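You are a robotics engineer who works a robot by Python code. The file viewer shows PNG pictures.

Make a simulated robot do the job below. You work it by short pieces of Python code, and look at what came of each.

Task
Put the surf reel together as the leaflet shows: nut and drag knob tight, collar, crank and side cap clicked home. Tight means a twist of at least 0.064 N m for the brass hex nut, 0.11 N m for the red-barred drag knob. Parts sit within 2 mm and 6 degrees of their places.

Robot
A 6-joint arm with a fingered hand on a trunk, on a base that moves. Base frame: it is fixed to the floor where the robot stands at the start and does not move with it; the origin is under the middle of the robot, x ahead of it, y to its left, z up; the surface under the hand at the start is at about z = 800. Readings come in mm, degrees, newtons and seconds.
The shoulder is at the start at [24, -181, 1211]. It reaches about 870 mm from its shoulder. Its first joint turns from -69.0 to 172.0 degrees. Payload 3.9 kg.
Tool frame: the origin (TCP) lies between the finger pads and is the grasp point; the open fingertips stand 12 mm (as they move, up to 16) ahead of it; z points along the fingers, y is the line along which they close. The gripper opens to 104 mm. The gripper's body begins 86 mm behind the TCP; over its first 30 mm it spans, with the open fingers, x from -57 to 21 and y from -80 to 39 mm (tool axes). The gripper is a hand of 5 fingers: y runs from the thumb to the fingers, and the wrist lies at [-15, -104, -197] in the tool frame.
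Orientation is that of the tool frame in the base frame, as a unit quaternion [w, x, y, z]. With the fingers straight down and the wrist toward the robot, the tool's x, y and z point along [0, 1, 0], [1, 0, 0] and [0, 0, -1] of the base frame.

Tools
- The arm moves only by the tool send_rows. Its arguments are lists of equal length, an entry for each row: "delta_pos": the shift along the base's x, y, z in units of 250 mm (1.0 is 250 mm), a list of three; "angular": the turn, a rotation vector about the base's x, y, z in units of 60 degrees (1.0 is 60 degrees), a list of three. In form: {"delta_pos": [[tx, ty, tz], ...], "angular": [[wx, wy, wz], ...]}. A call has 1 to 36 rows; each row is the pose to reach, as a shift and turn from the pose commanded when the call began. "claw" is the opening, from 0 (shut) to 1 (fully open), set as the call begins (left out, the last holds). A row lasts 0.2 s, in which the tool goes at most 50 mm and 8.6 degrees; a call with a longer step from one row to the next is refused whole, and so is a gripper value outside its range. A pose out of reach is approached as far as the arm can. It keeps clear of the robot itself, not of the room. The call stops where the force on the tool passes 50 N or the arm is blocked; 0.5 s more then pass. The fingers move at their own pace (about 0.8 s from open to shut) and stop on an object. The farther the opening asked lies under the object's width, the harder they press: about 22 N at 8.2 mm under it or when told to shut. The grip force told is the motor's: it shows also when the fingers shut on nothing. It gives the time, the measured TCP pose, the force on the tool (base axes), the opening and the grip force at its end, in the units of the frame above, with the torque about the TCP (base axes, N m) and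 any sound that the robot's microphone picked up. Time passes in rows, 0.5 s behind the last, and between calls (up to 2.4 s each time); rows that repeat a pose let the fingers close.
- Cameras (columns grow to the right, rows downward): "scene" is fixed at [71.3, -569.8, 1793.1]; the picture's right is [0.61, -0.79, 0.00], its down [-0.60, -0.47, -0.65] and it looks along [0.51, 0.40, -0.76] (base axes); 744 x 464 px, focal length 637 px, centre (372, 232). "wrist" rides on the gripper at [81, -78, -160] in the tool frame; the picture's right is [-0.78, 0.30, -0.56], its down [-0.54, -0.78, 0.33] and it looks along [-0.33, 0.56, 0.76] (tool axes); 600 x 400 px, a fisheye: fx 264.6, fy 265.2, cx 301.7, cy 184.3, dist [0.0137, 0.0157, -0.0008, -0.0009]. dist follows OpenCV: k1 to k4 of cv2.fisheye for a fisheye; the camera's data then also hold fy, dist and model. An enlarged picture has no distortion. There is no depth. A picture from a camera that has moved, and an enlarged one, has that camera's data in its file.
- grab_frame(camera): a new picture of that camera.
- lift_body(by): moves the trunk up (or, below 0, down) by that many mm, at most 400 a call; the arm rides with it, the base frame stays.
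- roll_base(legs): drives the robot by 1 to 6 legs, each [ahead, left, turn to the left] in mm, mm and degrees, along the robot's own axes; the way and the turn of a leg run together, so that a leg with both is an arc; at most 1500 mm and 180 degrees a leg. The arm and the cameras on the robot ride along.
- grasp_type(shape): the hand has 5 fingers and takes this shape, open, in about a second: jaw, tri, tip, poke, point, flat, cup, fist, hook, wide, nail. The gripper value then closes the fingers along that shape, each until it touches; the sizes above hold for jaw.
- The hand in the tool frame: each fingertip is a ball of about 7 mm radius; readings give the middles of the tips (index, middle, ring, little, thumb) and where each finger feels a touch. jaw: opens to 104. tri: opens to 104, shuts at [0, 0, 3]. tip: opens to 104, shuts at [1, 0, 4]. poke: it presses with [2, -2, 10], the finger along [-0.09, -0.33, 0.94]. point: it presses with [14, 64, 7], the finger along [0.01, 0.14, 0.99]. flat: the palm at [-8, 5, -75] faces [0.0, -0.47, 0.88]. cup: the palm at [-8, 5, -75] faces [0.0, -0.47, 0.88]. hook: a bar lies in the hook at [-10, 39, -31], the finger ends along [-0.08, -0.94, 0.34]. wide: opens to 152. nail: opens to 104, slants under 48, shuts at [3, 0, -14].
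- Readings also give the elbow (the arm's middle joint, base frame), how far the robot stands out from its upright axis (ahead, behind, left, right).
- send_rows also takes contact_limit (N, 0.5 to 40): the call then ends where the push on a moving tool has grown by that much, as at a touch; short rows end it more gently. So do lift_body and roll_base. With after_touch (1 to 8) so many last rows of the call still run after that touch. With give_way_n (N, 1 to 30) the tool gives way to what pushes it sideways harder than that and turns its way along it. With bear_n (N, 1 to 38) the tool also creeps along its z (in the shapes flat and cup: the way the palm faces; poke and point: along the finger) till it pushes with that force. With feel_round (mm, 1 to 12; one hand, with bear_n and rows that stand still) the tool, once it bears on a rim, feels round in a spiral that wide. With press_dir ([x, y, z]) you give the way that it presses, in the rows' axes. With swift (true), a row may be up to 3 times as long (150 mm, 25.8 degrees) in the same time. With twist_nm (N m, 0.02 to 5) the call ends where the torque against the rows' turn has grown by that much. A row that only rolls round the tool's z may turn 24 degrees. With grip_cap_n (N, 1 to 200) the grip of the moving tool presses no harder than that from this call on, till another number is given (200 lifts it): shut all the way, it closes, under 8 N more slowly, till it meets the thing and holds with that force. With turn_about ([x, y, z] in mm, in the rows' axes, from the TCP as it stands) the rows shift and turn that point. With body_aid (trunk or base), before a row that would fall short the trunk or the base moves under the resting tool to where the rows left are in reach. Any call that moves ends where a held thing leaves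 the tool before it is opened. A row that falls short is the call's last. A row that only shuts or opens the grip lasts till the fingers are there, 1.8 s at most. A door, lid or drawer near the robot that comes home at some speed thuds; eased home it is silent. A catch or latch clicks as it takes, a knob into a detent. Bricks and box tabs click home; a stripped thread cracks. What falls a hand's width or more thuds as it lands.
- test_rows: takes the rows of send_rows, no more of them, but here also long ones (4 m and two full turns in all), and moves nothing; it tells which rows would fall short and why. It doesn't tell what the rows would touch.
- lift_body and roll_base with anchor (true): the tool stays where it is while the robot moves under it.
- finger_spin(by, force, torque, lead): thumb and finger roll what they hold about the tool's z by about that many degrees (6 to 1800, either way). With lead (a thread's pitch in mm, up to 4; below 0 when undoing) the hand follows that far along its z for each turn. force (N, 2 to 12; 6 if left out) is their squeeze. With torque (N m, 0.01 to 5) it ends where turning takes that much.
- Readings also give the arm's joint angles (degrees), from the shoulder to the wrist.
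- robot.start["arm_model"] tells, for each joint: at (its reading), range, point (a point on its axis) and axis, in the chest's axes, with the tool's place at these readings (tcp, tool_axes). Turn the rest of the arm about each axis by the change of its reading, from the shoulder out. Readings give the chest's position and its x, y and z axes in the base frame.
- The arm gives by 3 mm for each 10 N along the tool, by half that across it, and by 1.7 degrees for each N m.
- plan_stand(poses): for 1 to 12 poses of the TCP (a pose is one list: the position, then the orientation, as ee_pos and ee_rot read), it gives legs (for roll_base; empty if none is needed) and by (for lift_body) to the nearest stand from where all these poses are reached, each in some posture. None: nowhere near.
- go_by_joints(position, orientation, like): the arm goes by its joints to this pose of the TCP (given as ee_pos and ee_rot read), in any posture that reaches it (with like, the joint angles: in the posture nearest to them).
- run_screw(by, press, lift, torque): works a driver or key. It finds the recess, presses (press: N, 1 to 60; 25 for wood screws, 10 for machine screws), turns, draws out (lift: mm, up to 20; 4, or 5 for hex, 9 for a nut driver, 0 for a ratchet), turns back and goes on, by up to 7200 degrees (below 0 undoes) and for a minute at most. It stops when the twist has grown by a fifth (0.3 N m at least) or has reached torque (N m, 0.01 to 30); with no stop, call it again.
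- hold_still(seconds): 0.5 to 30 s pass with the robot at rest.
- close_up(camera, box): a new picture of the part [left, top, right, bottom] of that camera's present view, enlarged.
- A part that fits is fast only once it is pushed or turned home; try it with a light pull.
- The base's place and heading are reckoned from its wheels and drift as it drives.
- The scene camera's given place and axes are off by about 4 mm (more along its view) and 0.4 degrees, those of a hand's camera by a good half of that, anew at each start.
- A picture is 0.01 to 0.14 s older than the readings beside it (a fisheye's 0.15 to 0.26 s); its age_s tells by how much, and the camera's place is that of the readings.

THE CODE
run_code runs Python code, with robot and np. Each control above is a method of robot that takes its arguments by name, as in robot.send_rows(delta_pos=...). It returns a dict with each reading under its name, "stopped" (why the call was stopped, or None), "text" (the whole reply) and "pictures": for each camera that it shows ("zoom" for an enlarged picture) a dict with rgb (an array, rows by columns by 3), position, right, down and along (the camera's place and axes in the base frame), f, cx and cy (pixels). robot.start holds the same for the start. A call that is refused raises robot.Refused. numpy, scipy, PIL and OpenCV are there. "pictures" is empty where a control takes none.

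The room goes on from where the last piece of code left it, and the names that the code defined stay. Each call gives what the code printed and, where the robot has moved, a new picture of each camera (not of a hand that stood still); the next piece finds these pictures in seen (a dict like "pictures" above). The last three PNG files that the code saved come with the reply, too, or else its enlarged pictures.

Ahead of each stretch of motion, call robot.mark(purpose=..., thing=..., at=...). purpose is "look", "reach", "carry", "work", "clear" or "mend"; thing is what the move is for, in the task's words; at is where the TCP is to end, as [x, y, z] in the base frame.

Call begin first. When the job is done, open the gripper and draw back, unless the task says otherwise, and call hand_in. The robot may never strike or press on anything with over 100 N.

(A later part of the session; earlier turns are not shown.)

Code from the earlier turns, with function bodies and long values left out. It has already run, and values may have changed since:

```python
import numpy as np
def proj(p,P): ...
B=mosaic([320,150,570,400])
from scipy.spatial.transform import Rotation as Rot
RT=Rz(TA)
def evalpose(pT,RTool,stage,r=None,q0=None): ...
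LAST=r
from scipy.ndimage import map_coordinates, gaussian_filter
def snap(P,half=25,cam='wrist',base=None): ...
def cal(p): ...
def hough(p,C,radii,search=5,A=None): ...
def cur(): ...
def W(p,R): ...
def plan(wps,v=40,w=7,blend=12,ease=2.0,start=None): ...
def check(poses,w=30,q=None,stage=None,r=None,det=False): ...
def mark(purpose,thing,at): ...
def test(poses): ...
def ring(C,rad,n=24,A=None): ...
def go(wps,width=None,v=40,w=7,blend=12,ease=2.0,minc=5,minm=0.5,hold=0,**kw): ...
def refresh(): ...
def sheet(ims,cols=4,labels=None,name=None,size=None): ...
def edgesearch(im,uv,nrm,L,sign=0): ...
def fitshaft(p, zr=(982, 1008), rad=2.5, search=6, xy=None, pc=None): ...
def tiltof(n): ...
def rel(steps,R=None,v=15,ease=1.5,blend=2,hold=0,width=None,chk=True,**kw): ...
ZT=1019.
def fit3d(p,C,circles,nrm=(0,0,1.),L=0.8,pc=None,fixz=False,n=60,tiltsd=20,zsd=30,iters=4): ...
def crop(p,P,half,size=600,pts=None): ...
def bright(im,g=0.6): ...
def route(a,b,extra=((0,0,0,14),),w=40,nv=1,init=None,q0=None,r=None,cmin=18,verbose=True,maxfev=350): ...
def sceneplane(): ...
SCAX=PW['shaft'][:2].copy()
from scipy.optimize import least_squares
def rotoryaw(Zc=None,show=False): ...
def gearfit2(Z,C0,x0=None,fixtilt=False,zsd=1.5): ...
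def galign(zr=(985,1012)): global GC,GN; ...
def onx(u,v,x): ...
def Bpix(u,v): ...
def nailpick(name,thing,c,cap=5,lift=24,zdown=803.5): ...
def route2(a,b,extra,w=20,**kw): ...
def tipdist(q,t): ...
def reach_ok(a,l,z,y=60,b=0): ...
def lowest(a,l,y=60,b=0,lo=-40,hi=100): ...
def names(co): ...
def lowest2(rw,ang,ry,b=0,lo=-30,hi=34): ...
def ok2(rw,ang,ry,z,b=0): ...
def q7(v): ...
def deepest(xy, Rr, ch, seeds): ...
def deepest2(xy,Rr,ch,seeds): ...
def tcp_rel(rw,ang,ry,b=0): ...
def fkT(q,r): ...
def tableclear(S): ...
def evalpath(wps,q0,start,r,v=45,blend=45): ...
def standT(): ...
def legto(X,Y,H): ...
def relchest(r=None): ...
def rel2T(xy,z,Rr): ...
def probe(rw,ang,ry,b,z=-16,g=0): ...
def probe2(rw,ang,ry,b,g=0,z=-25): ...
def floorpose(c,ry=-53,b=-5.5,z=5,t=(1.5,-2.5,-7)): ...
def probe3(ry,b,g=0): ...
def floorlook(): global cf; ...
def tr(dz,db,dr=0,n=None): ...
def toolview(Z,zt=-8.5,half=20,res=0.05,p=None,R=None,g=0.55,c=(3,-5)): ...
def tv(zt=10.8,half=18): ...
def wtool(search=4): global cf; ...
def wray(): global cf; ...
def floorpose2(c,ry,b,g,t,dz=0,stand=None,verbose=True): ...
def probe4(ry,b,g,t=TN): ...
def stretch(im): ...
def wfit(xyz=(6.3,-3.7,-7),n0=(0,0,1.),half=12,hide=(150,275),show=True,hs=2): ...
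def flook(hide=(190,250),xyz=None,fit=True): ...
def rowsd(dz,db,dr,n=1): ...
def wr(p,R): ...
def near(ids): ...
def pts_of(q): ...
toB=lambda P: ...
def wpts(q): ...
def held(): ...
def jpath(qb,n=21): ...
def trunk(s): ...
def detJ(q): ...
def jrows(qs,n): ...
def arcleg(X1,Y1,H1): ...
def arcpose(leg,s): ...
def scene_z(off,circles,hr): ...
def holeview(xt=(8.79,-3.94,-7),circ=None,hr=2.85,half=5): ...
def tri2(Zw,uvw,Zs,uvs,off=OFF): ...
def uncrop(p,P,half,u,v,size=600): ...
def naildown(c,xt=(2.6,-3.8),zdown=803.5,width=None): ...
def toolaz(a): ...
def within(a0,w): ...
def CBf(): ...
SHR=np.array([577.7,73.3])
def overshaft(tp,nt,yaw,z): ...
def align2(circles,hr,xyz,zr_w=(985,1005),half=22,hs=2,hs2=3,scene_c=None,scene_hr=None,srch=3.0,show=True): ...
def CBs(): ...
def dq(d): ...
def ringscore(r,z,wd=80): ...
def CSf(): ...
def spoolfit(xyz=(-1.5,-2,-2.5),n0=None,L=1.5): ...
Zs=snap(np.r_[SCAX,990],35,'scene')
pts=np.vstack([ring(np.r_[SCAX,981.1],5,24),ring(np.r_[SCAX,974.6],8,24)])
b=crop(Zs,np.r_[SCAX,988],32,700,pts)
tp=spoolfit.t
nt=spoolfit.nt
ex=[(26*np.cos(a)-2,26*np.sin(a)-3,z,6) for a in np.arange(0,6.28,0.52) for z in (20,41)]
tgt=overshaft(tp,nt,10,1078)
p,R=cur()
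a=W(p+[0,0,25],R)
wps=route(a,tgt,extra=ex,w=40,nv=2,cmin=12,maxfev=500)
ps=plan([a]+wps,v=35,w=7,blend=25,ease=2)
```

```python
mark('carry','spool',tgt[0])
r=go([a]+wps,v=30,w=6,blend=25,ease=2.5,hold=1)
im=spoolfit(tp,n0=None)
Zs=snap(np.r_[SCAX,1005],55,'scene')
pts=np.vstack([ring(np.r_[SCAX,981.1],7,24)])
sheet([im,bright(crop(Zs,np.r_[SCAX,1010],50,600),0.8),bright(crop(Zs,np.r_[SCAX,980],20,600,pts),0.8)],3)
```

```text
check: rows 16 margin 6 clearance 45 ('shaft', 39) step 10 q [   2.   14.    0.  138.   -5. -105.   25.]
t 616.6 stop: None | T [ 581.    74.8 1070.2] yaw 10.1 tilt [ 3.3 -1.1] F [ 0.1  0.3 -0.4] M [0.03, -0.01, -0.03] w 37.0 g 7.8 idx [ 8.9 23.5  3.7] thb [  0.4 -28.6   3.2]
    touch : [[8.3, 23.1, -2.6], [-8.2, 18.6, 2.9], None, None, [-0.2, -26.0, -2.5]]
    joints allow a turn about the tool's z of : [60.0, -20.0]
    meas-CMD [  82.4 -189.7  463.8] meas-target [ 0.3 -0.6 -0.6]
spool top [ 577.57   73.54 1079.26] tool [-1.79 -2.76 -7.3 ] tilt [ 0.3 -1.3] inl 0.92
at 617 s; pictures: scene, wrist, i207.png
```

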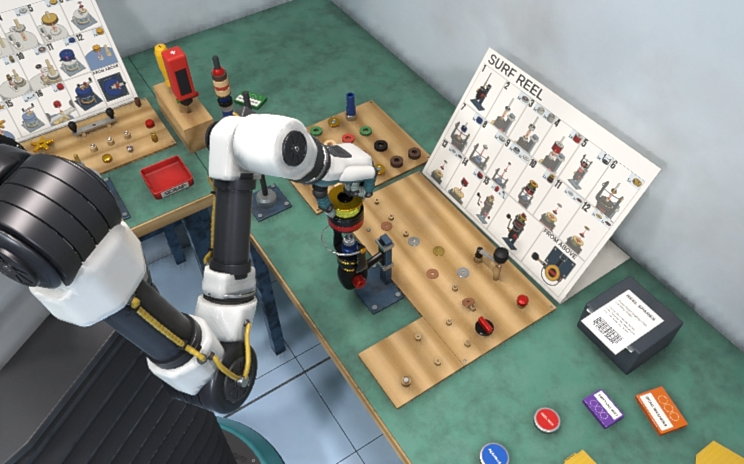

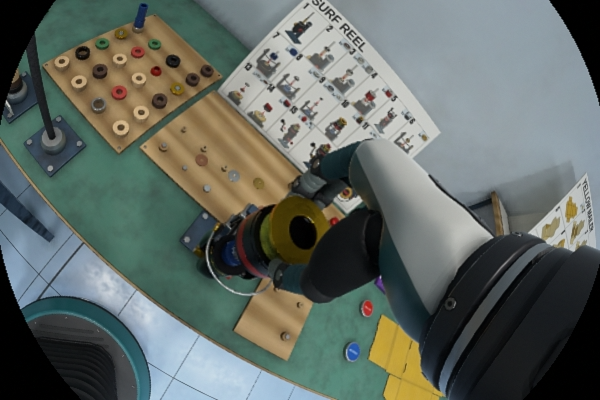

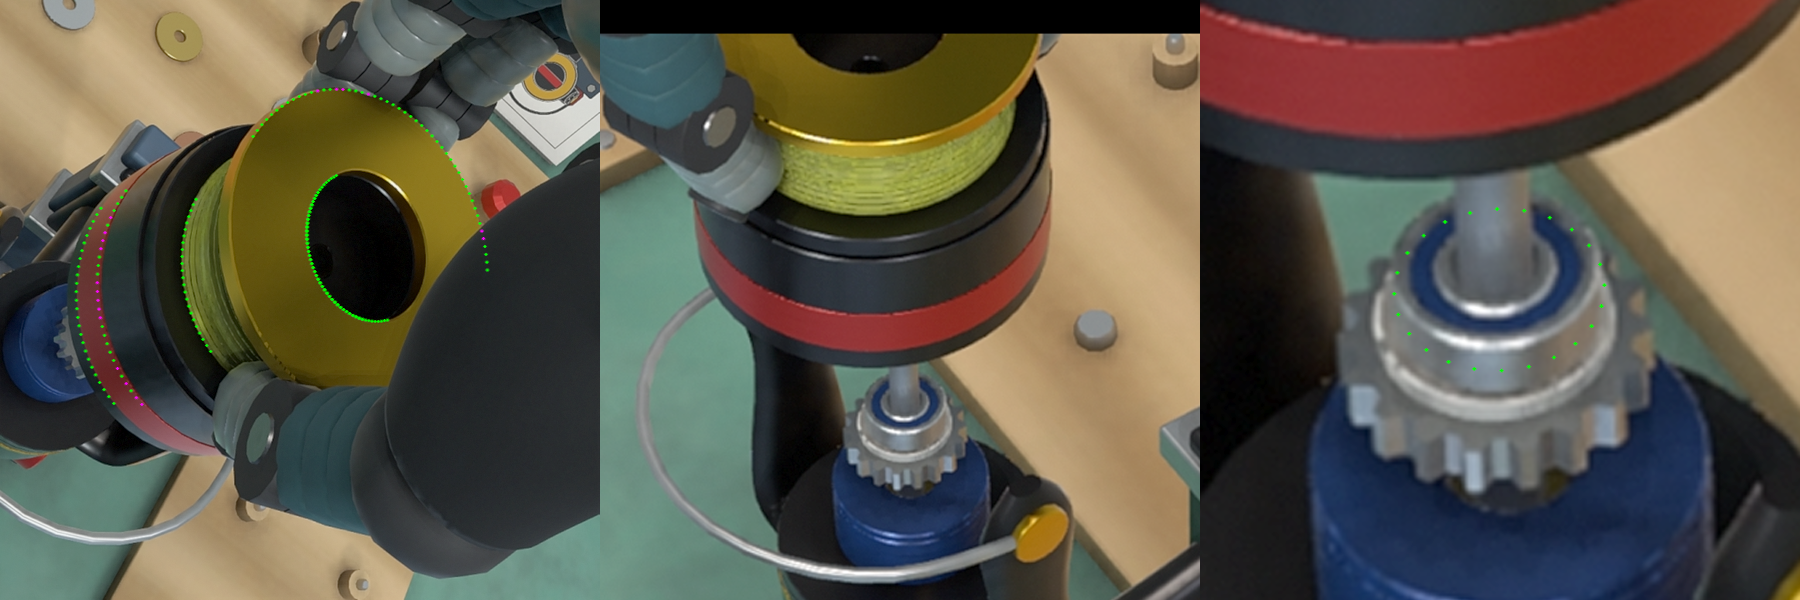

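```python
print(SCAX, RT@np.r_[SHR,0], ZT)
Zc=snap(np.r_[SCAX,1050],55,'scene')
cs=np.r_[SCAX,1079.3]
pts=np.vstack([ring(cs,27.4,60),ring(cs,12.7,40),ring(cs-[0,0,52.5],29.5,60),ring(cs-[0,0,40.8],29.5,60),np.array([np.r_[SCAX,z] for z in range(975,1080,4)])])
sheet([bright(crop(Zc,np.r_[SCAX,1040],60,1100,pts),0.7)],1)
```

```text
[ 575.09647159 -120.6398565 ] [ 569.88205855 -119.76902498    0.        ] 1019.0
at 617 s; pictures: i208.png
```

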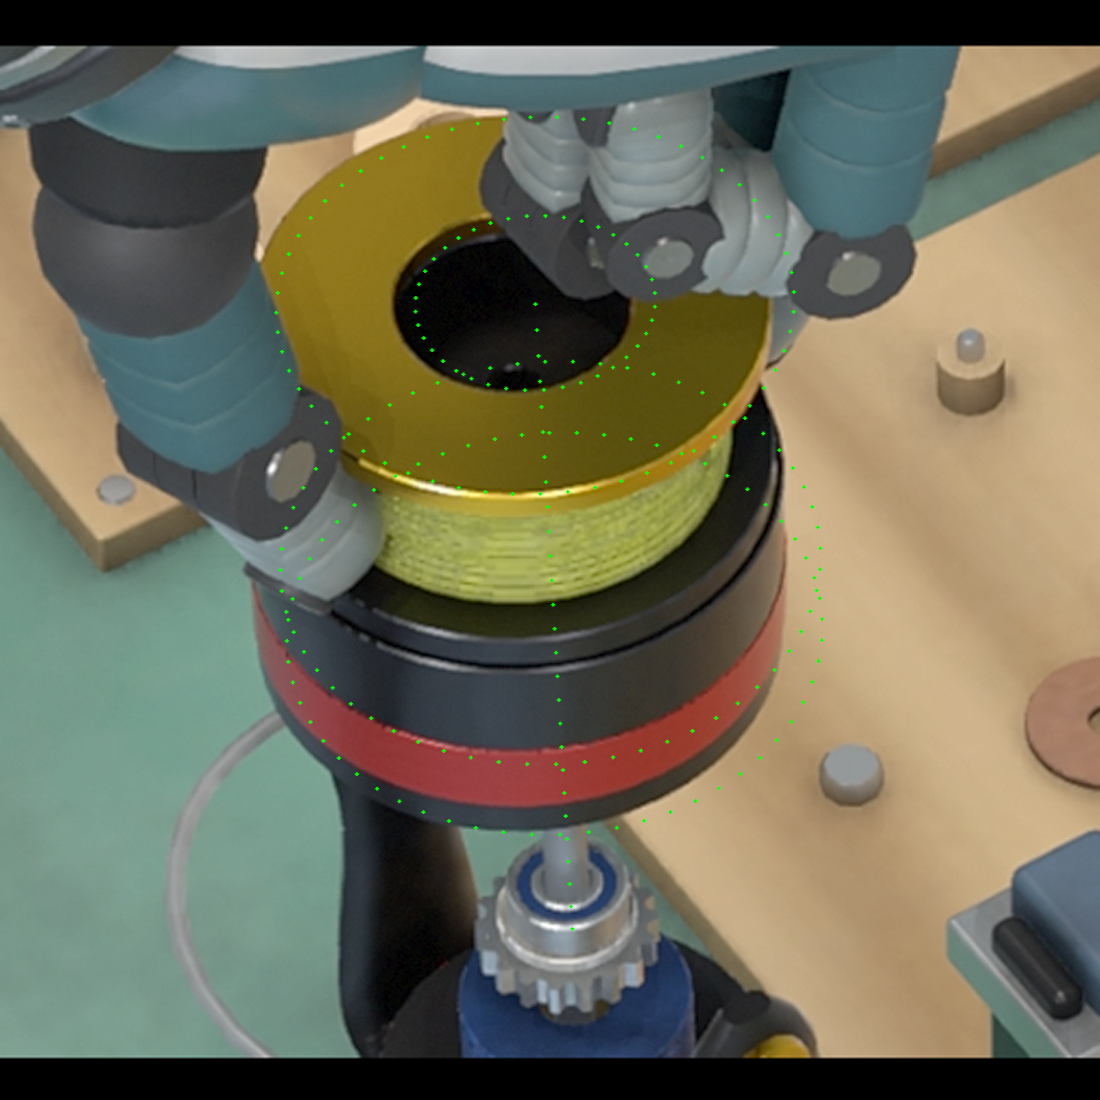

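```python
def scaz():
    c0=np.array(cal(Zc)['position']);d=RT.T@(c0-np.r_[SCAX,1000]);return np.degrees(np.arctan2(d[1],d[0]))
sa=scaz();print('scene az',sa)
def CSs(k=1.0):
    return [(27.0*k,0,lambda th:within(sa+75,45)(th)|within(sa-125,25)(th)),(12.5*k,0,within(sa-20,100)),(29.2*k,-39.2,within(sa,60)),(29.2*k,-48.4,within(sa,60)),(29.2*k,-52,within(sa+10,55)),(22.6*k,-21.8,within(sa+20,45))]
g=np.r_[SCAX,1079.3]-2.4*np.array([0.61,-0.79,0])
cs,ns,inl,o=fit3d(Zc,g,CSs(),nrm=RT@spoolfit.n,L=1.2,n=120,fixz=True,iters=6)
print(RT.T@cs,tiltof(ns),inl,fit3d.scale)
Zb=snap(np.r_[SCAX,975],25,'scene')
cb,nb,inlb,ob=fit3d(Zb,np.r_[SCAX,983],[(5.76,0,within(sa,130)),(3.95,0,within(sa,130))],L=0.7,fixz=True,tiltsd=1)
print('bearing',RT.T@cb,inlb,fit3d.scale)
s=fitshaft(B,(978,1008));print(RT.T@s[0],RT.T@s[1],s[2])
P,n2=sceneplane()
print('lat: top',n2@(cs-P),'mouth',n2@(cs-31*ns-P),'bearing',n2@(cb-P))
sheet([bright(o,0.75),bright(ob,0.8)],2)
```

```text
scene az -118.6277959747702
[ 580.84837382   75.55792408 1079.3       ] [ 0.2 -2.1] 0.8850574712643678 1.008055199071555
bearing [582.74590915  74.25373837 983.        ] 1.0 1.0217675318698607
[582.73675546  74.27918153   0.        ] [-0.87775064  0.47911774  0.        ] 2.5
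lat: top 2.270196442556988 mouth 2.9301424327186854 bearing -0.020224925222004992
at 617 s; pictures: i209.png
```

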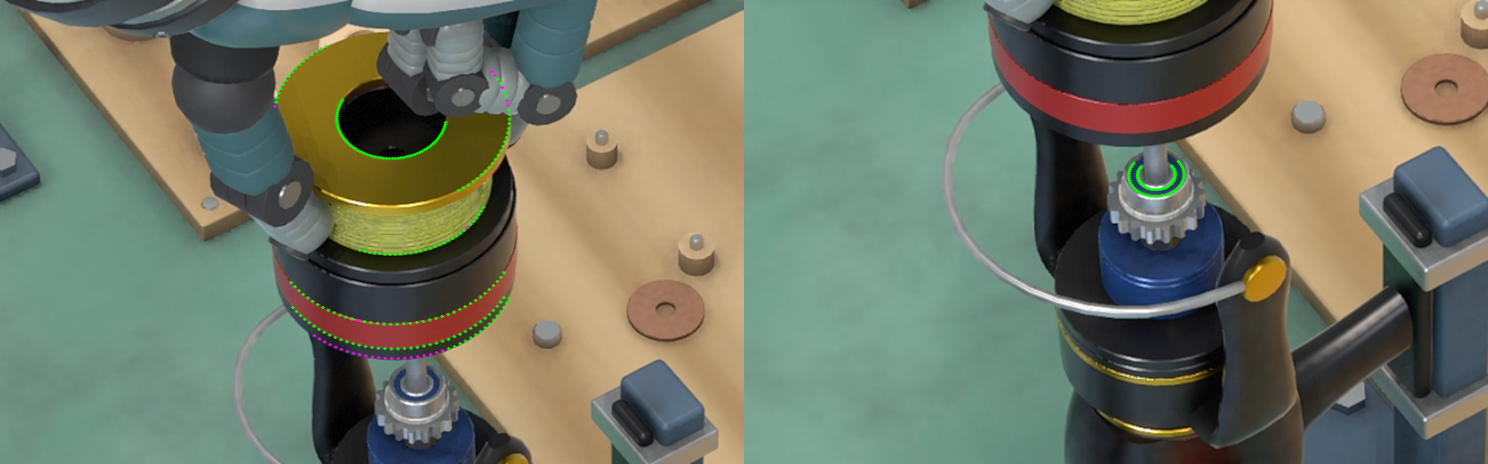

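```python
base=refresh()
Zw=snap(np.r_[RT[:2,:2]@SHR,960],55,base=base)
ax=(RT@np.r_[SHR,0])[:2]
pts=np.vstack([ring(np.r_[ax,z],r_,50) for r_,z in ((13.5,964.5),(13.5,950),(10.5,974.6),(24,948))])
sheet([bright(crop(Zw,np.r_[ax,960],45,900),0.6),bright(crop(Zw,np.r_[ax,960],45,900,pts),0.6)],2)
```

```text
at 617 s; pictures: i210.png
```

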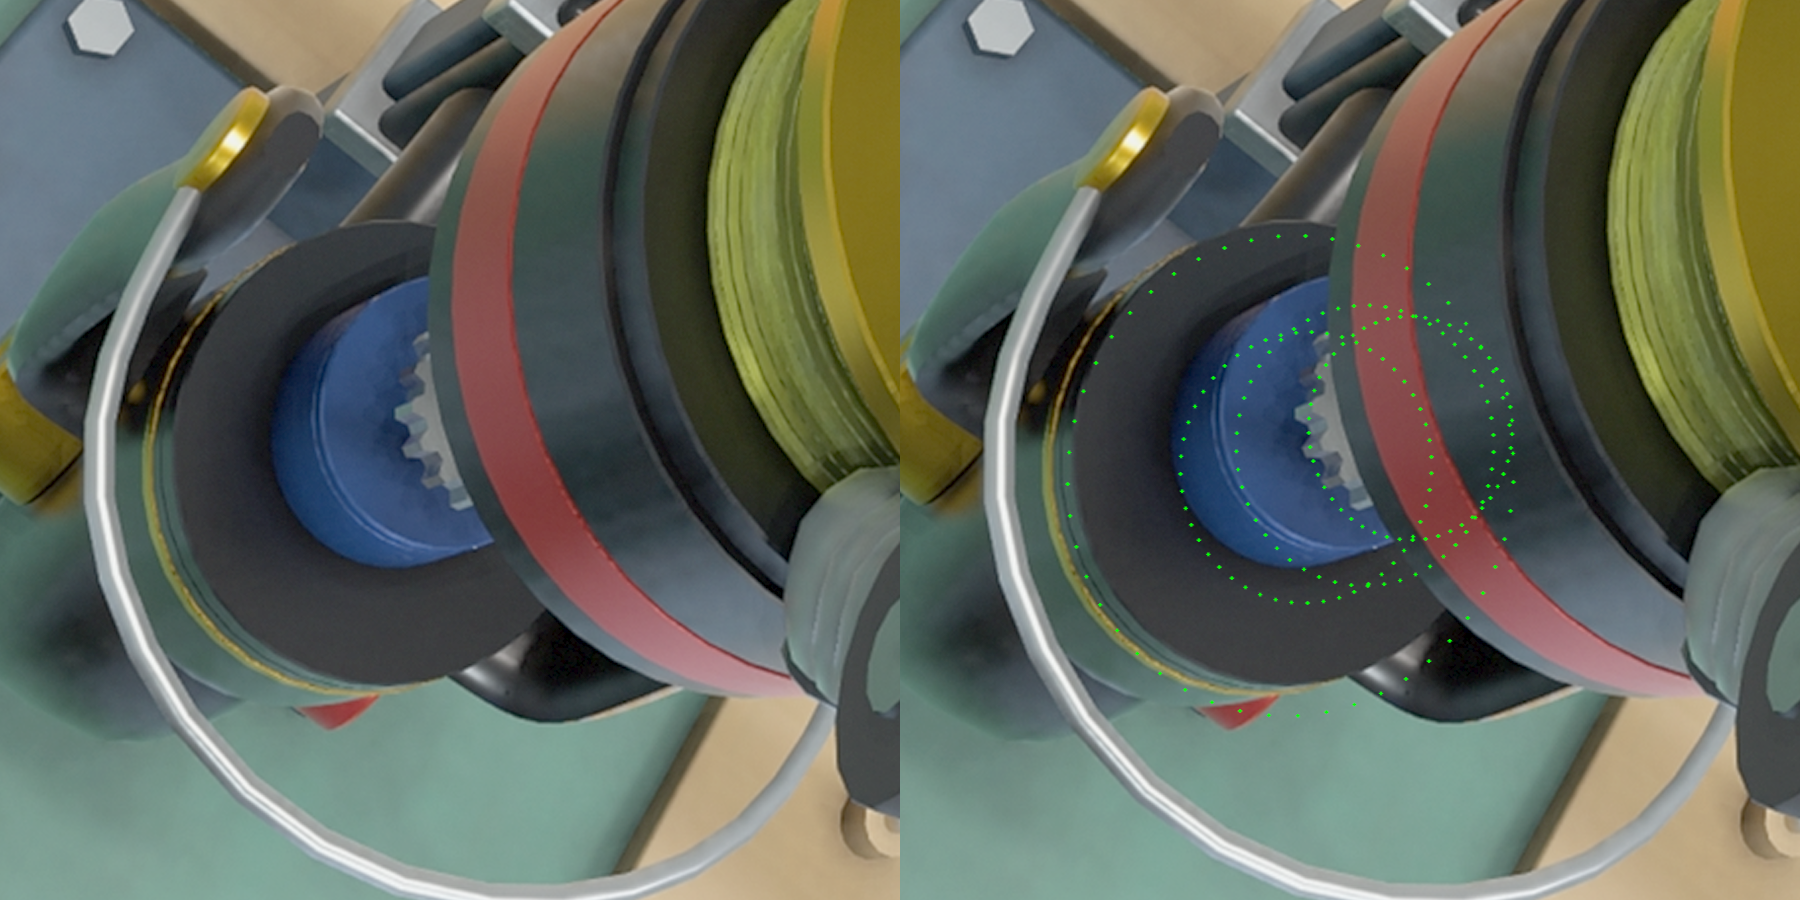

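```python
def fitrz(p,ax,r0,z0,vis,L=1.2):
    pc=cal(p);im=gaussian_filter(p['rgb'].astype(float),(0.7,0.7,0));th=np.linspace(0,2*np.pi,120,endpoint=False);th=th[vis(np.degrees(th))]
    def pr(x,d=0): return proj(pc,np.c_[ax[0]+x[0]*np.cos(th+d+np.radians(-19.1)),ax[1]+x[0]*np.sin(th+d+np.radians(-19.1)),np.full(len(th),x[1])])
    x=np.array([r0,z0],float);s=p['f']/((np.r_[ax,z0]-pc['position'])@pc['along'])
    for it in range(5):
        uv=pr(x);t=pr(x,0.01)-uv;t/=np.linalg.norm(t,axis=1)[:,None];nn=np.c_[t[:,1],-t[:,0]]
        d,g,ok=edgesearch(im,uv,nn,max(2.5,s*L/1.4**it));tg=uv+nn*d[:,None]
        x=least_squares(lambda x:((pr(x)-tg)*nn).sum(1)*ok,x,loss='soft_l1',f_scale=0.6).x
    return x
AXS=P[:2]
Zb=snap(np.r_[SCAX,960],30,'scene')
res=[fitrz(Zb,AXS,14,968,within(sa,90)),fitrz(Zb,AXS,14.5,953,within(sa-45,45)),fitrz(Zb,AXS,23.5,952,within(sa-60,60))]
print(res)
pts=np.vstack([ring(np.r_[AXS,z],r_,50) for r_,z in res])
sheet([bright(crop(Zb,np.r_[AXS,960],32,900),0.6),bright(crop(Zb,np.r_[AXS,960],32,900,pts),0.6)],2)
```

```text
[array([ 13.89453616, 968.95134201]), array([ 13.42074295, 950.90032762]), array([ 22.93413674, 952.66411842])]
at 617 s; pictures: i211.png
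```

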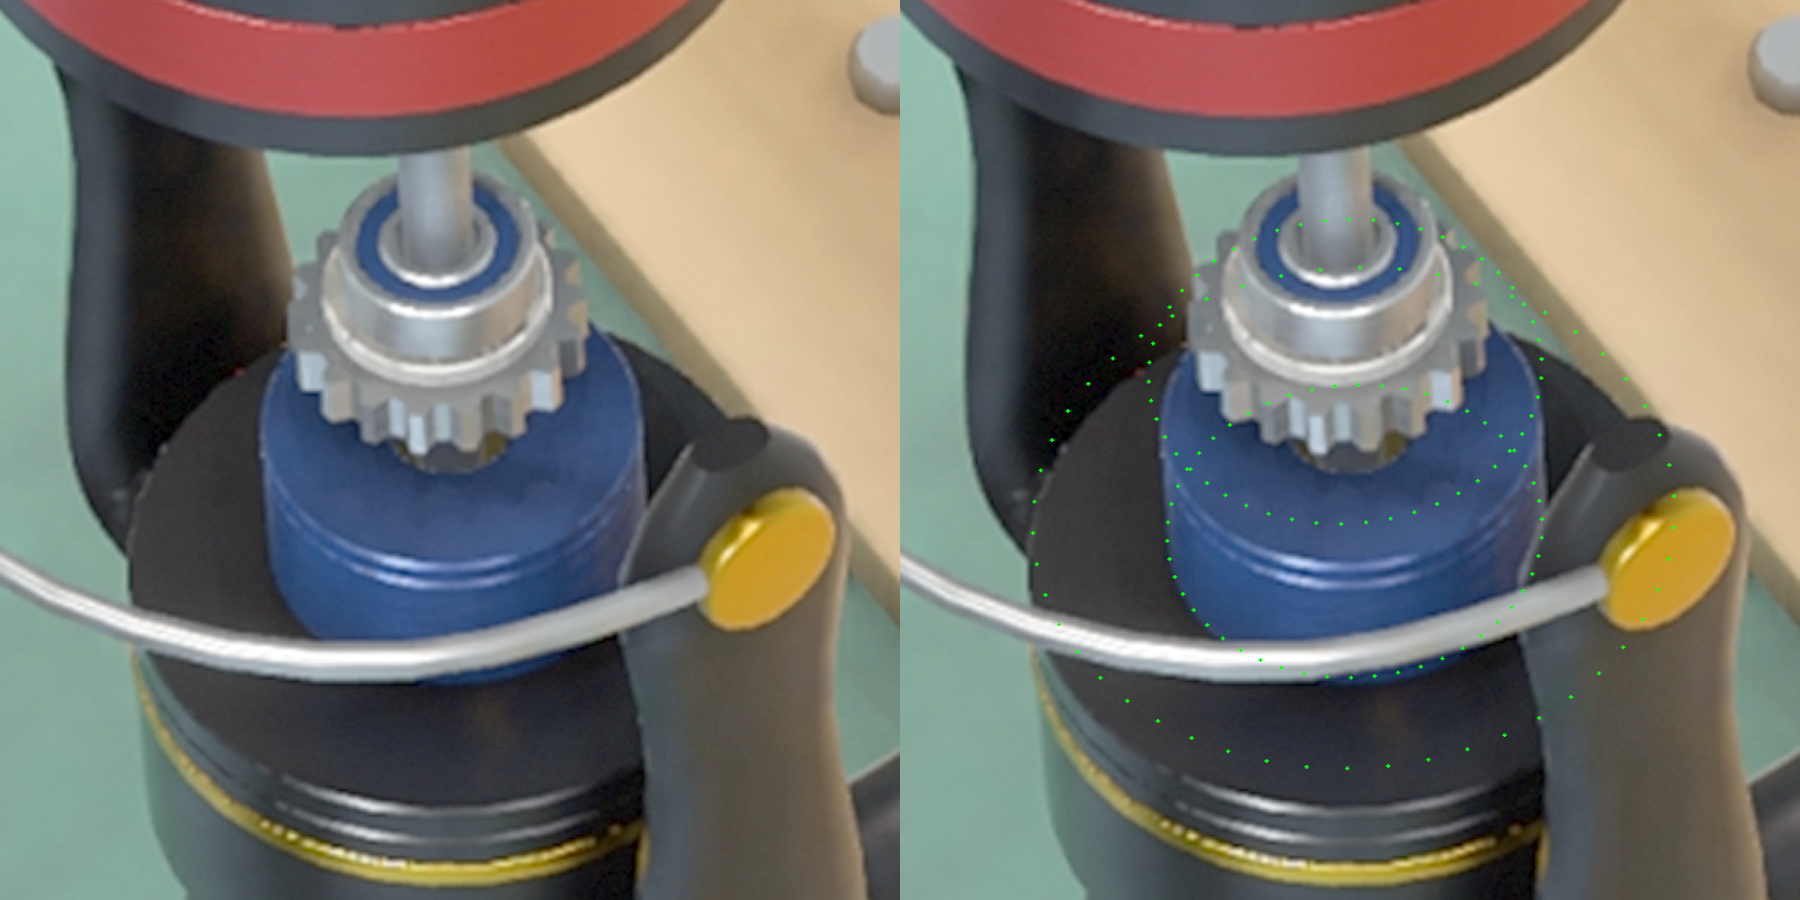

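```python
res=[fitrz(Zb,AXS,13.2,964.3,within(sa-30,100),L=0.5),fitrz(Zb,AXS,13.5,950,within(sa-45,40),L=0.5),fitrz(Zb,AXS,23.,949.5,within(sa-60,75),L=0.6)]
print(res)
pts=np.vstack([ring(np.r_[AXS,z],r_,50) for r_,z in res])
def reelfit(base=None,g=(2.5,1.5),dz=-1.9,circ=None,L=1.0):
    base=base or refresh();Zw=snap(np.r_[RT[:2,:2]@SHR,955],32,base=base);cam=toolaz(-45)
    circ=circ or [(23.0,0,within(cam-5,100)),(13.5,0.3,within(cam,80))]
    c,n,inl,o=fit3d(Zw,RT@np.r_[SHR+g,949.5+dz],circ,L=L,fixz=True,tiltsd=0.3,n=120,iters=5)
    cp=RT.T@np.array(cal(Zw)['position']);c=RT.T@c;d=(c-cp)[:2];d/=np.linalg.norm(d);reelfit.n=np.array([-d[1],d[0]]);reelfit.c=c
    print('reel',c.round(2),'inl %.2f scale %.3f'%(inl,fit3d.scale),'lat dir',reelfit.n.round(2));return bright(o,0.6)
o=reelfit()
sheet([bright(crop(Zb,np.r_[AXS,960],32,600,pts),0.6),o],2)
```

```text
[array([ 13.28225191, 963.82011211]), array([ 13.30201164, 950.17895855]), array([ 23.49482789, 948.73149824])]
reel [580.13  75.76 947.6 ] inl 0.76 scale 0.972 lat dir [0.55 0.84]
at 617 s; pictures: i212.png
```

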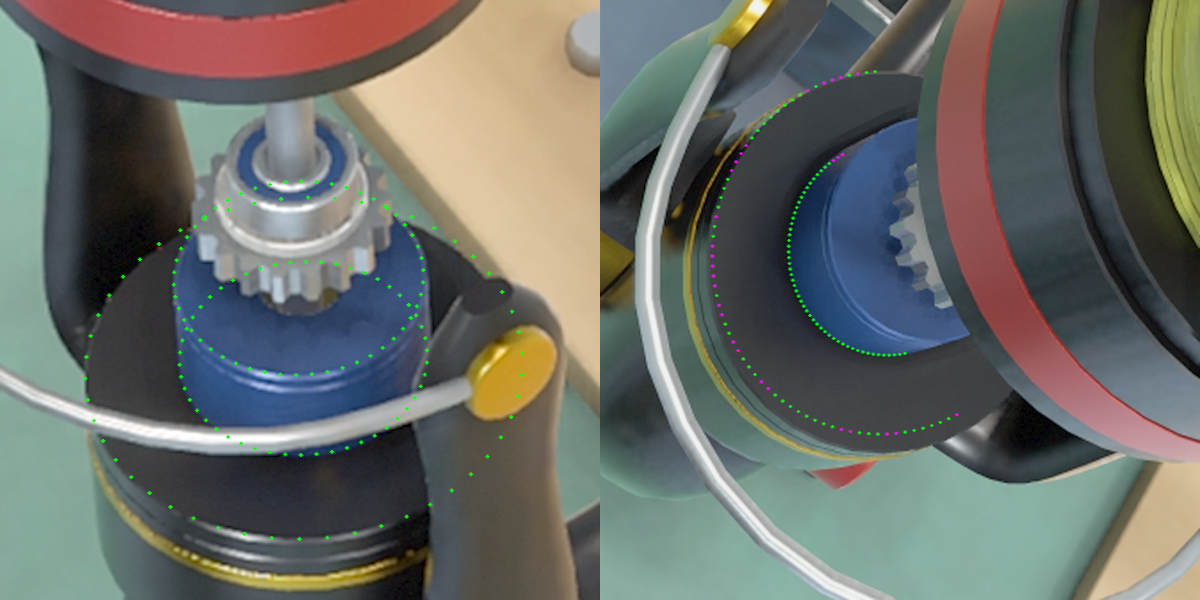

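```python
def spoolalign(show=True,g=(2.3,1.5),zm=31):
    base=refresh();cam=toolaz(-45)
    CS0=globals()['CSf']
    k=27.2/27.4
    def CS2():
        return [(27.2,0,lambda th:~within(toolaz(-135),62)(th)&~within(cam,55)(th)),(12.6,0,within(cam,85)),(12.6,0,within(cam,60)),(29.4,-39.5,within(toolaz(-30),42)),(29.4,-48.8,within(toolaz(-30),40)),(22.8,-22.0,within(toolaz(-30),35))]
    globals()['CSf']=CS2
    try: o1=spoolfit(spoolfit.t,n0=spoolfit.n,L=1.0)
    finally: globals()['CSf']=CS0
    o2=reelfit(base,g=g,dz=-2.6,circ=[(23.5,0,within(cam-5,95))],L=0.8)
    Zc=snap(np.r_[SCAX,spoolfit.c[2]-25],45,'scene')
    g_=np.r_[SCAX+(RT@np.r_[spoolfit.c[:2]-SHR-g,0])[:2],spoolfit.c[2]+1.9]
    g_=hough(cal(Zc),g_,[12.6,27.2],3)
    cs,ns,inl,o3=fit3d(Zc,g_,CSs(1.008),nrm=RT@spoolfit.n,L=1.0,n=120,fixz=True,iters=6)
    P,n2=sceneplane();nT=(spoolfit.n+RT.T@ns)/2;nT/=np.linalg.norm(nT)
    m_s=RT.T@(cs-zm*ns-P);m_w=spoolfit.c-zm*spoolfit.n-reelfit.c;n2T=(RT.T@n2)[:2];al=np.array([n2T[1],-n2T[0]])
    ds=n2T@m_s[:2];dw=reelfit.n@m_w[:2];da=al@m_s[:2]
    off=np.linalg.solve(np.array([n2T,reelfit.n]),[ds,dw])
    print('scene tilt',tiltof(ns),'inl %.2f'%inl,'scene lat %.2f along %.2f wrist lat %.2f'%(ds,da,dw),'mouth-shaft',off.round(2),'scene only',m_s[:2].round(2),'wrist only',m_w[:2].round(2))
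    spoolalign.n=nT
    if show: sheet([o1,o2,bright(o3,0.75)],3)
    return off
off=spoolalign()
```

```text
spool top [ 576.98   73.96 1080.12] tool [-1.29 -3.22 -8.2 ] tilt [ 0.2 -1.4] inl 0.89
reel [579.68  74.58 946.9 ] inl 0.90 scale 0.999 lat dir [0.56 0.83]
scene tilt [ 0.3 -1.9] inl 0.82 scene lat 2.85 along -1.55 wrist lat -1.43 mouth-shaft [-3.07  0.33] scene only [-3.25  0.  ] wrist only [-2.79  0.14]
at 617 s; pictures: i213.png
```

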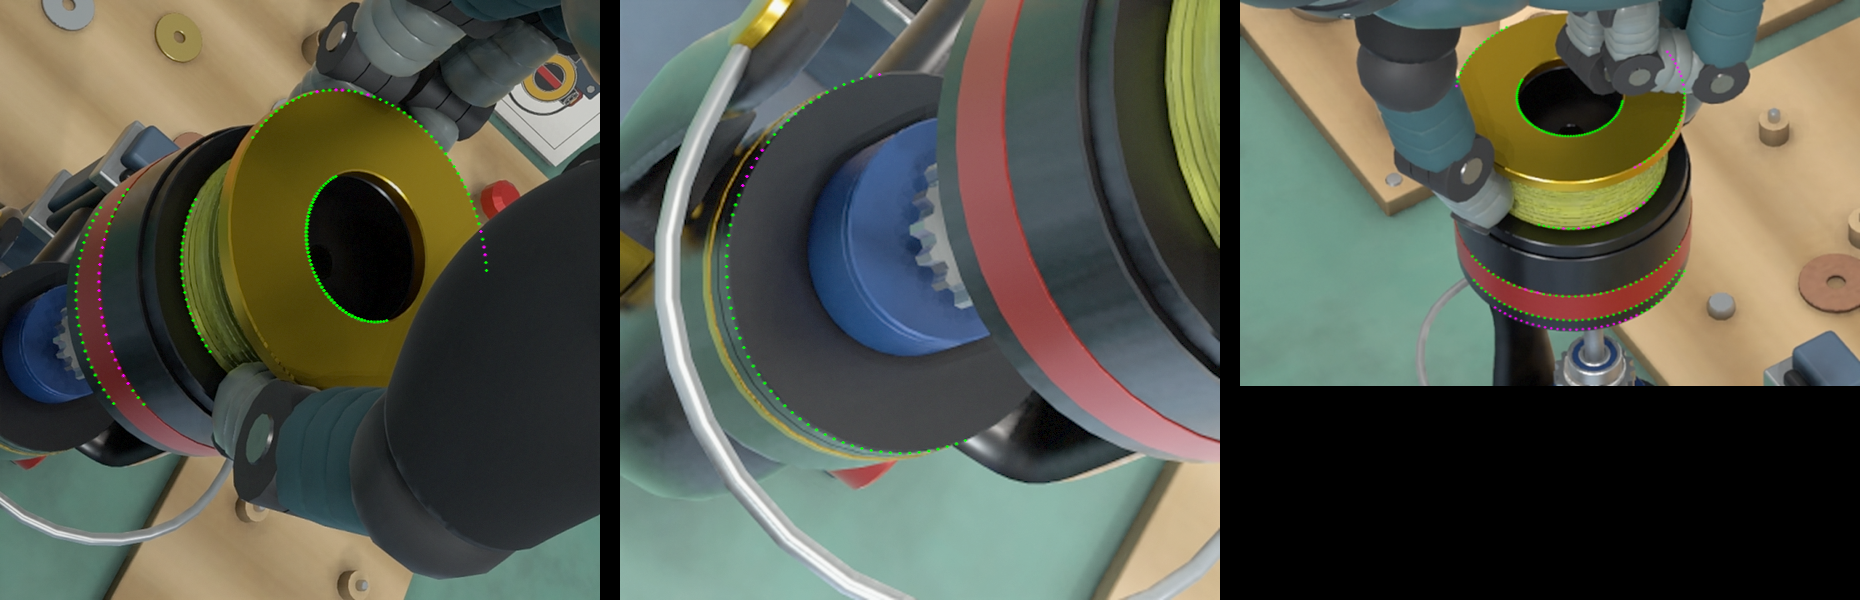

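```python
def movepart(pt,n,d,k=1.0):
    p,R=cur();Q=Rot.from_rotvec(k*np.cross(n,[0,0,1.])).as_matrix()
    return W(pt+np.array(d)+Q@(p-pt),Q@R)
mouth=spoolfit.c-31*spoolfit.n
w1=movepart(mouth,spoolalign.n,[2.6,-0.8,-10]);w2=movepart(mouth,spoolalign.n,[2.6,-0.8,-23])
mark('carry','spool',w2[0]-[0,0,42])
r=go([w1,w2],v=6,w=3,blend=3,ease=1.5,hold=1,contact_limit=4)
off=spoolalign()
```

```text
check: rows 7 margin 6 clearance 57 ('shaft', 21) step 2 q [   1.   11.    0.  135.   -9. -101.   23.]
t 618.2 stop: None | T [ 582.    76.5 1047.1] yaw 10.3 tilt [ 3.6 -2.7] F [ 0.4 -1.2 -1.3] M [0.02, 0.04, 0.02] w 38.0 g 7.4 idx [ 9.2 22.4  3.2] thb [  0.4 -28.6   3.2]
    touch : [[8.5, 20.5, -2.5], [-8.6, 18.6, 2.7], None, None, [0.1, -26.5, -2.9]]
    joints allow a turn about the tool's z of : [70.0, -40.0]
    meas-CMD [  81.  -187.9  463.7] meas-target [-0.9  0.9 -2. ]
spool top [ 577.89   73.39 1056.34] tool [-1.81 -3.61 -8.46] tilt [-0.1 -1.1] inl 0.89
reel [580.35  74.61 946.9 ] inl 0.70 scale 1.012 lat dir [0.58 0.82]
scene tilt [ 0.1 -1.5] inl 0.82 scene lat 0.89 along -0.77 wrist lat -1.89 mouth-shaft [-1.65 -1.15] scene only [-1.15 -0.24] wrist only [-2.39 -0.63]
at 618 s; pictures: scene, wrist, i214.png
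```

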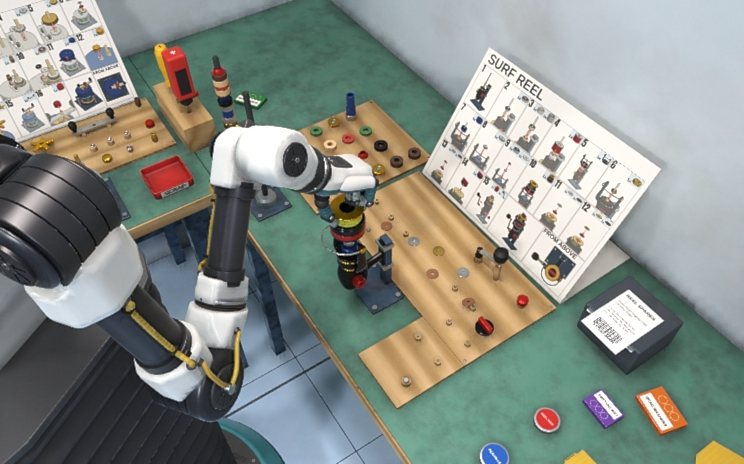

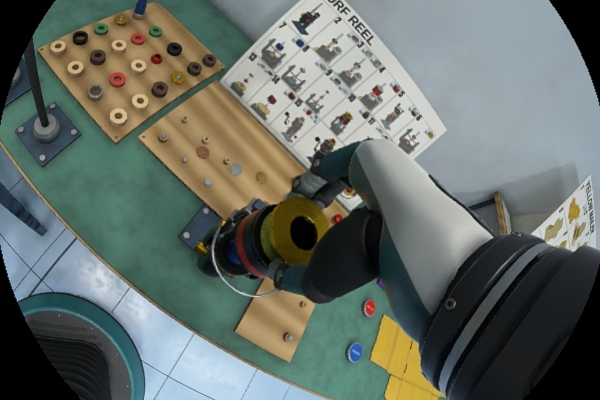

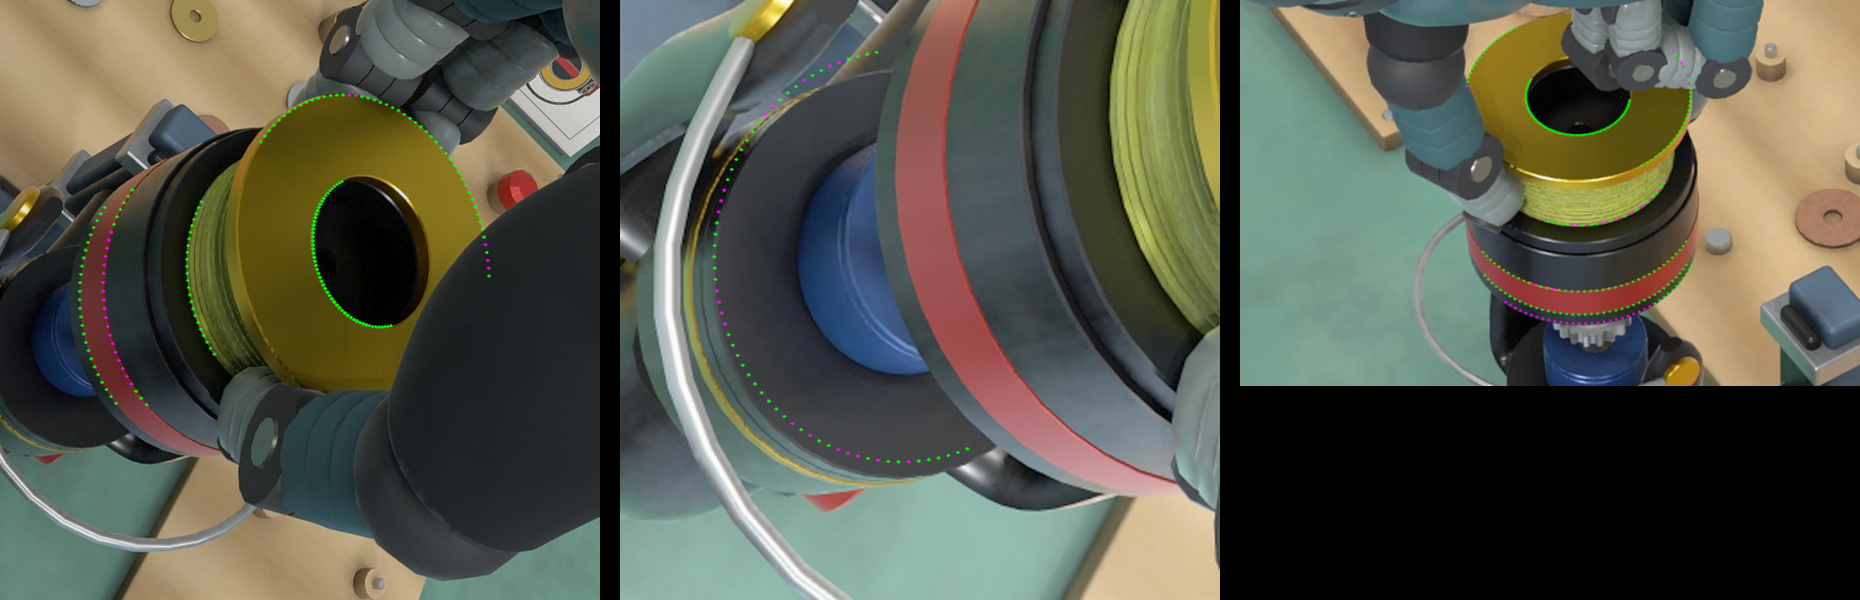

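```python
off=spoolalign(g=(1.0,0.0))
print(LAST['text'][:900])
```

```text
spool top [ 577.88   73.39 1056.39] tool [-1.82 -3.62 -8.51] tilt [-0.1 -1.1] inl 0.90
reel [578.32  73.79 946.9 ] inl 0.90 scale 0.998 lat dir [0.59 0.81]
scene tilt [ 0.1 -1.5] inl 0.84 scene lat 0.91 along -0.81 wrist lat -0.06 mouth-shaft [-0.77  0.48] scene only [-1.18 -0.28] wrist only [-0.36  0.18]
time: 618.2
ee_pos: [575.0, -118.2, 1047.1]
ee_rot: [0.039, 0.759, 0.65, -0.005]
force: [0.0, -1.3, -1.3]
torque: [0.02, 0.04, 0.02]
gripper_width: 38.0
grasp_force: 7.4
shape: tri
fingertips: [[9.2, 22.4, 3.2], [-8.6, 24.0, 4.0], [-24.9, -4.5, -66.1], [-36.7, -4.9, -70.9], [0.4, -28.6, 3.2]]
touch: [[8.5, 20.5, -2.5], [-8.6, 18.6, 2.7], -, -, [0.1, -26.5, -2.9]]
joint angles: [0.9, 9.6, 0.0, 135.4, -10.4, -100.8, 21.1]
elbow: [237.0, -137.0, 1029.8]
joints allow a turn about the tool's z of: [70.0, -40.0]
trunk travel left (down, up): [-457.0, 0.0]
robot x, y, heading: [131.7, 76.1, 15.7]
stands out: [429.0, 326.0, 284.0, 370.0]
chest position: [101.6, 66.2, 1351.9]
chest axes: [[0.9629, 0.2698, -0.0001], [-0.2698, 0.9629, 0.0024], [0.0007, -0.0023, 1.0]]
at 618 s; pictures: i215.png
```

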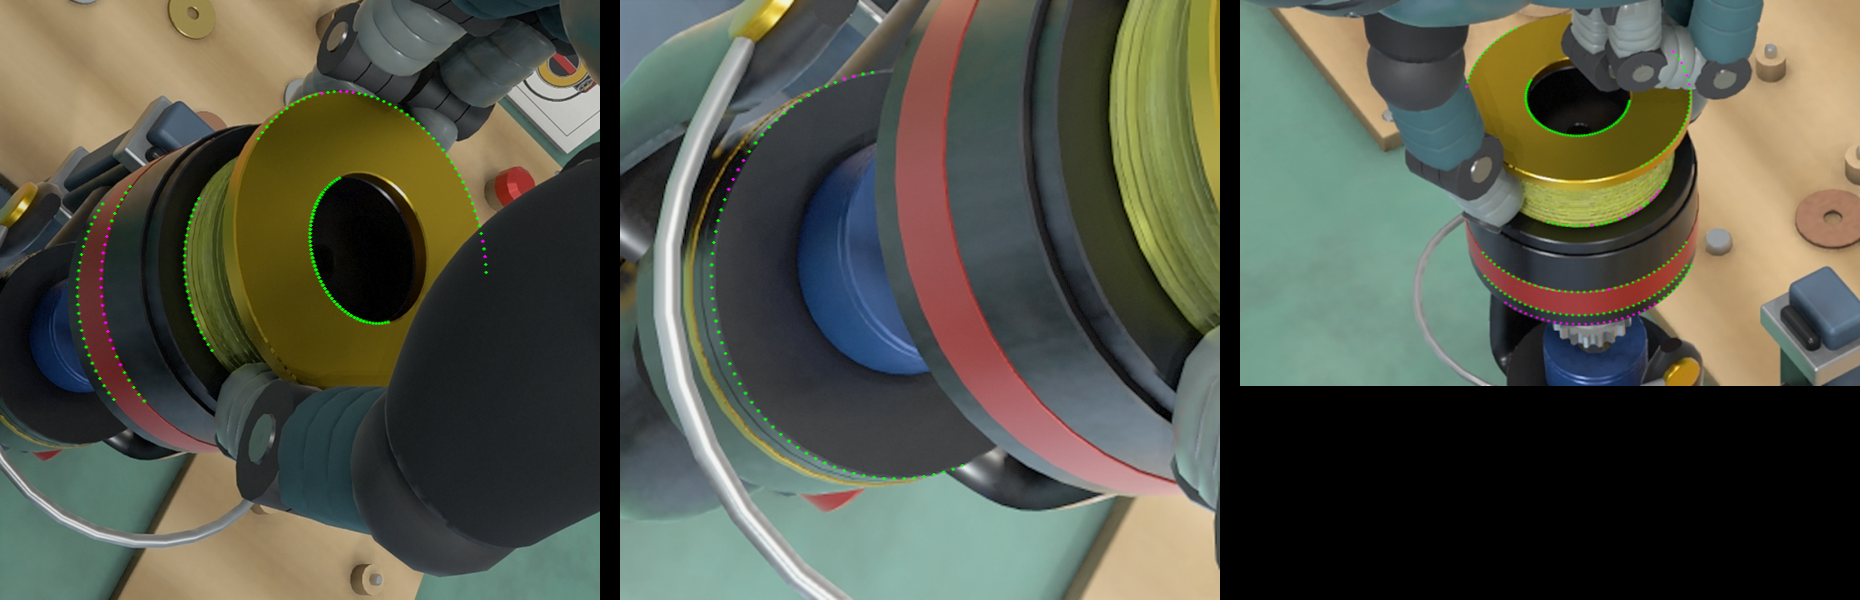

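```python
mouth=spoolfit.c-31*spoolfit.n
w1=movepart(mouth,spoolalign.n,[0.8,-0.2,-3],k=0.8);w2=movepart(mouth,spoolalign.n,[0.8,-0.2,-20],k=0.8)
r=go([w1,w2],v=2.5,w=3,blend=1,ease=1.0,hold=1,contact_limit=3)
off=spoolalign(g=(0.5,0.3))
```

```text
check: rows 11 margin 8 clearance 37 ('shaft', 21) step 1 q [ -1.  10.   0. 133. -11. -97.  22.]
t 620.5 stop: stopped in row 9: the force on the tool changed by as much as was asked; the commanded pose now lies on the row's line, as far along as the tool got | T [ 584.7   74.5 1035.6] yaw 10.3 tilt [ 3.8 -3.5] F [-0.4  0.4  0.1] M [0.01, -0.02, 0.02] w 38.3 g 7.8 idx [ 9.  23.2  3. ] thb [  0.4 -28.6   3.2]
    touch : [[9.0, 20.1, -1.7], [-7.3, 19.1, 2.7], None, None, [0.2, -26.3, -1.9]]
    joints allow a turn about the tool's z of : [20.0, -120.0]
    stopped in row 9 : the force on the tool changed by as much as was asked; the commanded pose now lies on the row's line, as far along as the tool got
spool top [ 579.79   73.29 1045.37] tool [-2.07 -3.64 -8.75] tilt [-0.5 -1.1] inl 0.90
reel [577.66  72.74 946.9 ] inl 0.94 scale 1.005 lat dir [0.62 0.79]
scene tilt [-0.2 -1.6] inl 0.82 scene lat -1.90 along 0.02 wrist lat 2.37 mouth-shaft [2.67 0.92] scene only [ 1.67 -0.89] wrist only [2.37 1.16]
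at 621 s; pictures: scene, wrist, i216.png
```

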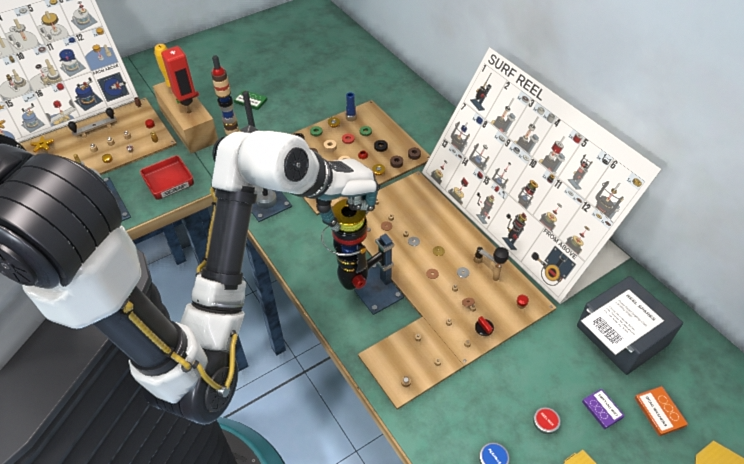

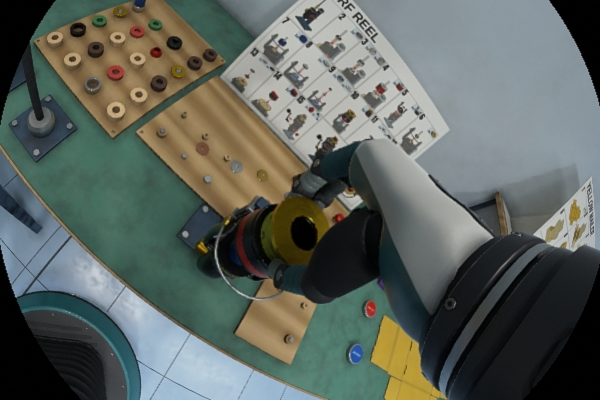

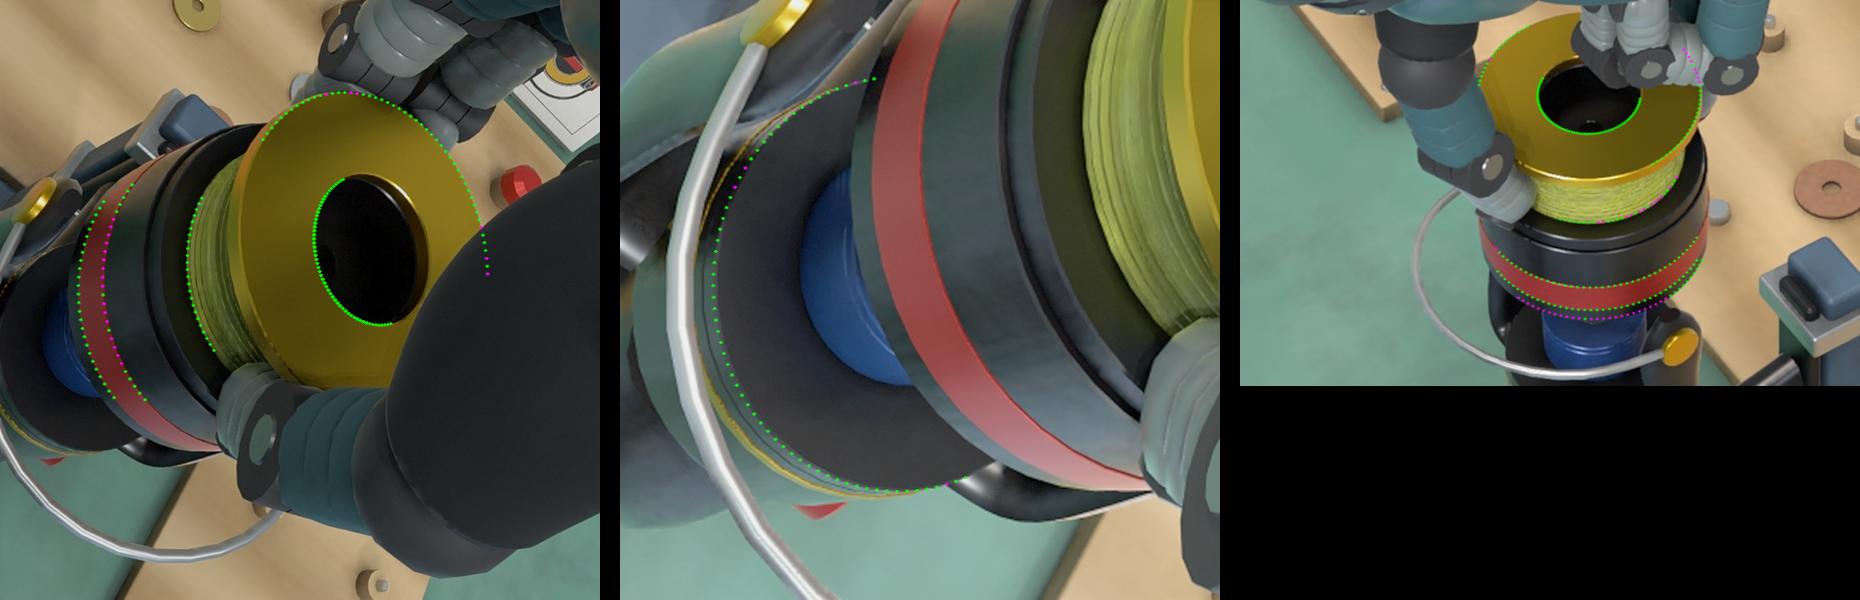

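```python
r=rel([[-1.0,0,3],[-2.0,-0.1,5],[-2.0,-0.1,2]],v=2.5,ease=1,hold=1)
off=spoolalign(g=(0.3,0.0),zm=27)
```

```text
t 622.1 stop: None | T [ 580.2   75.2 1037.2] yaw 10.3 tilt [ 3.8 -3.5] F [0.2 0.3 0.5] M [0.0, 0.03, -0.02] w 38.3 g 8.4 idx [ 9.  23.2  3. ] thb [  0.4 -28.6   3.2]
    touch : [[6.6, 19.4, -1.3], [-8.3, 18.3, 3.7], None, None, [-1.0, -27.7, -1.5]]
    joints allow a turn about the tool's z of : [20.0, -120.0]
    meas-CMD [-2.5  0.8 -0.4] meas-target [-1.3 -0.1 -1.5]
spool top [ 576.72   72.84 1045.88] tool [-2.15 -3.67 -8.73] tilt [-0.4 -1.4] inl 0.90
reel [578.64  73.44 946.9 ] inl 0.86 scale 1.001 lat dir [0.6 0.8]
scene tilt [-0.1 -1.8] inl 0.80 scene lat 1.31 along -1.98 wrist lat -0.96 mouth-shaft [-1.52 -0.06] scene only [-2.09 -1.11] wrist only [-1.73  0.09]
at 622 s; pictures: scene, wrist, i217.png
```

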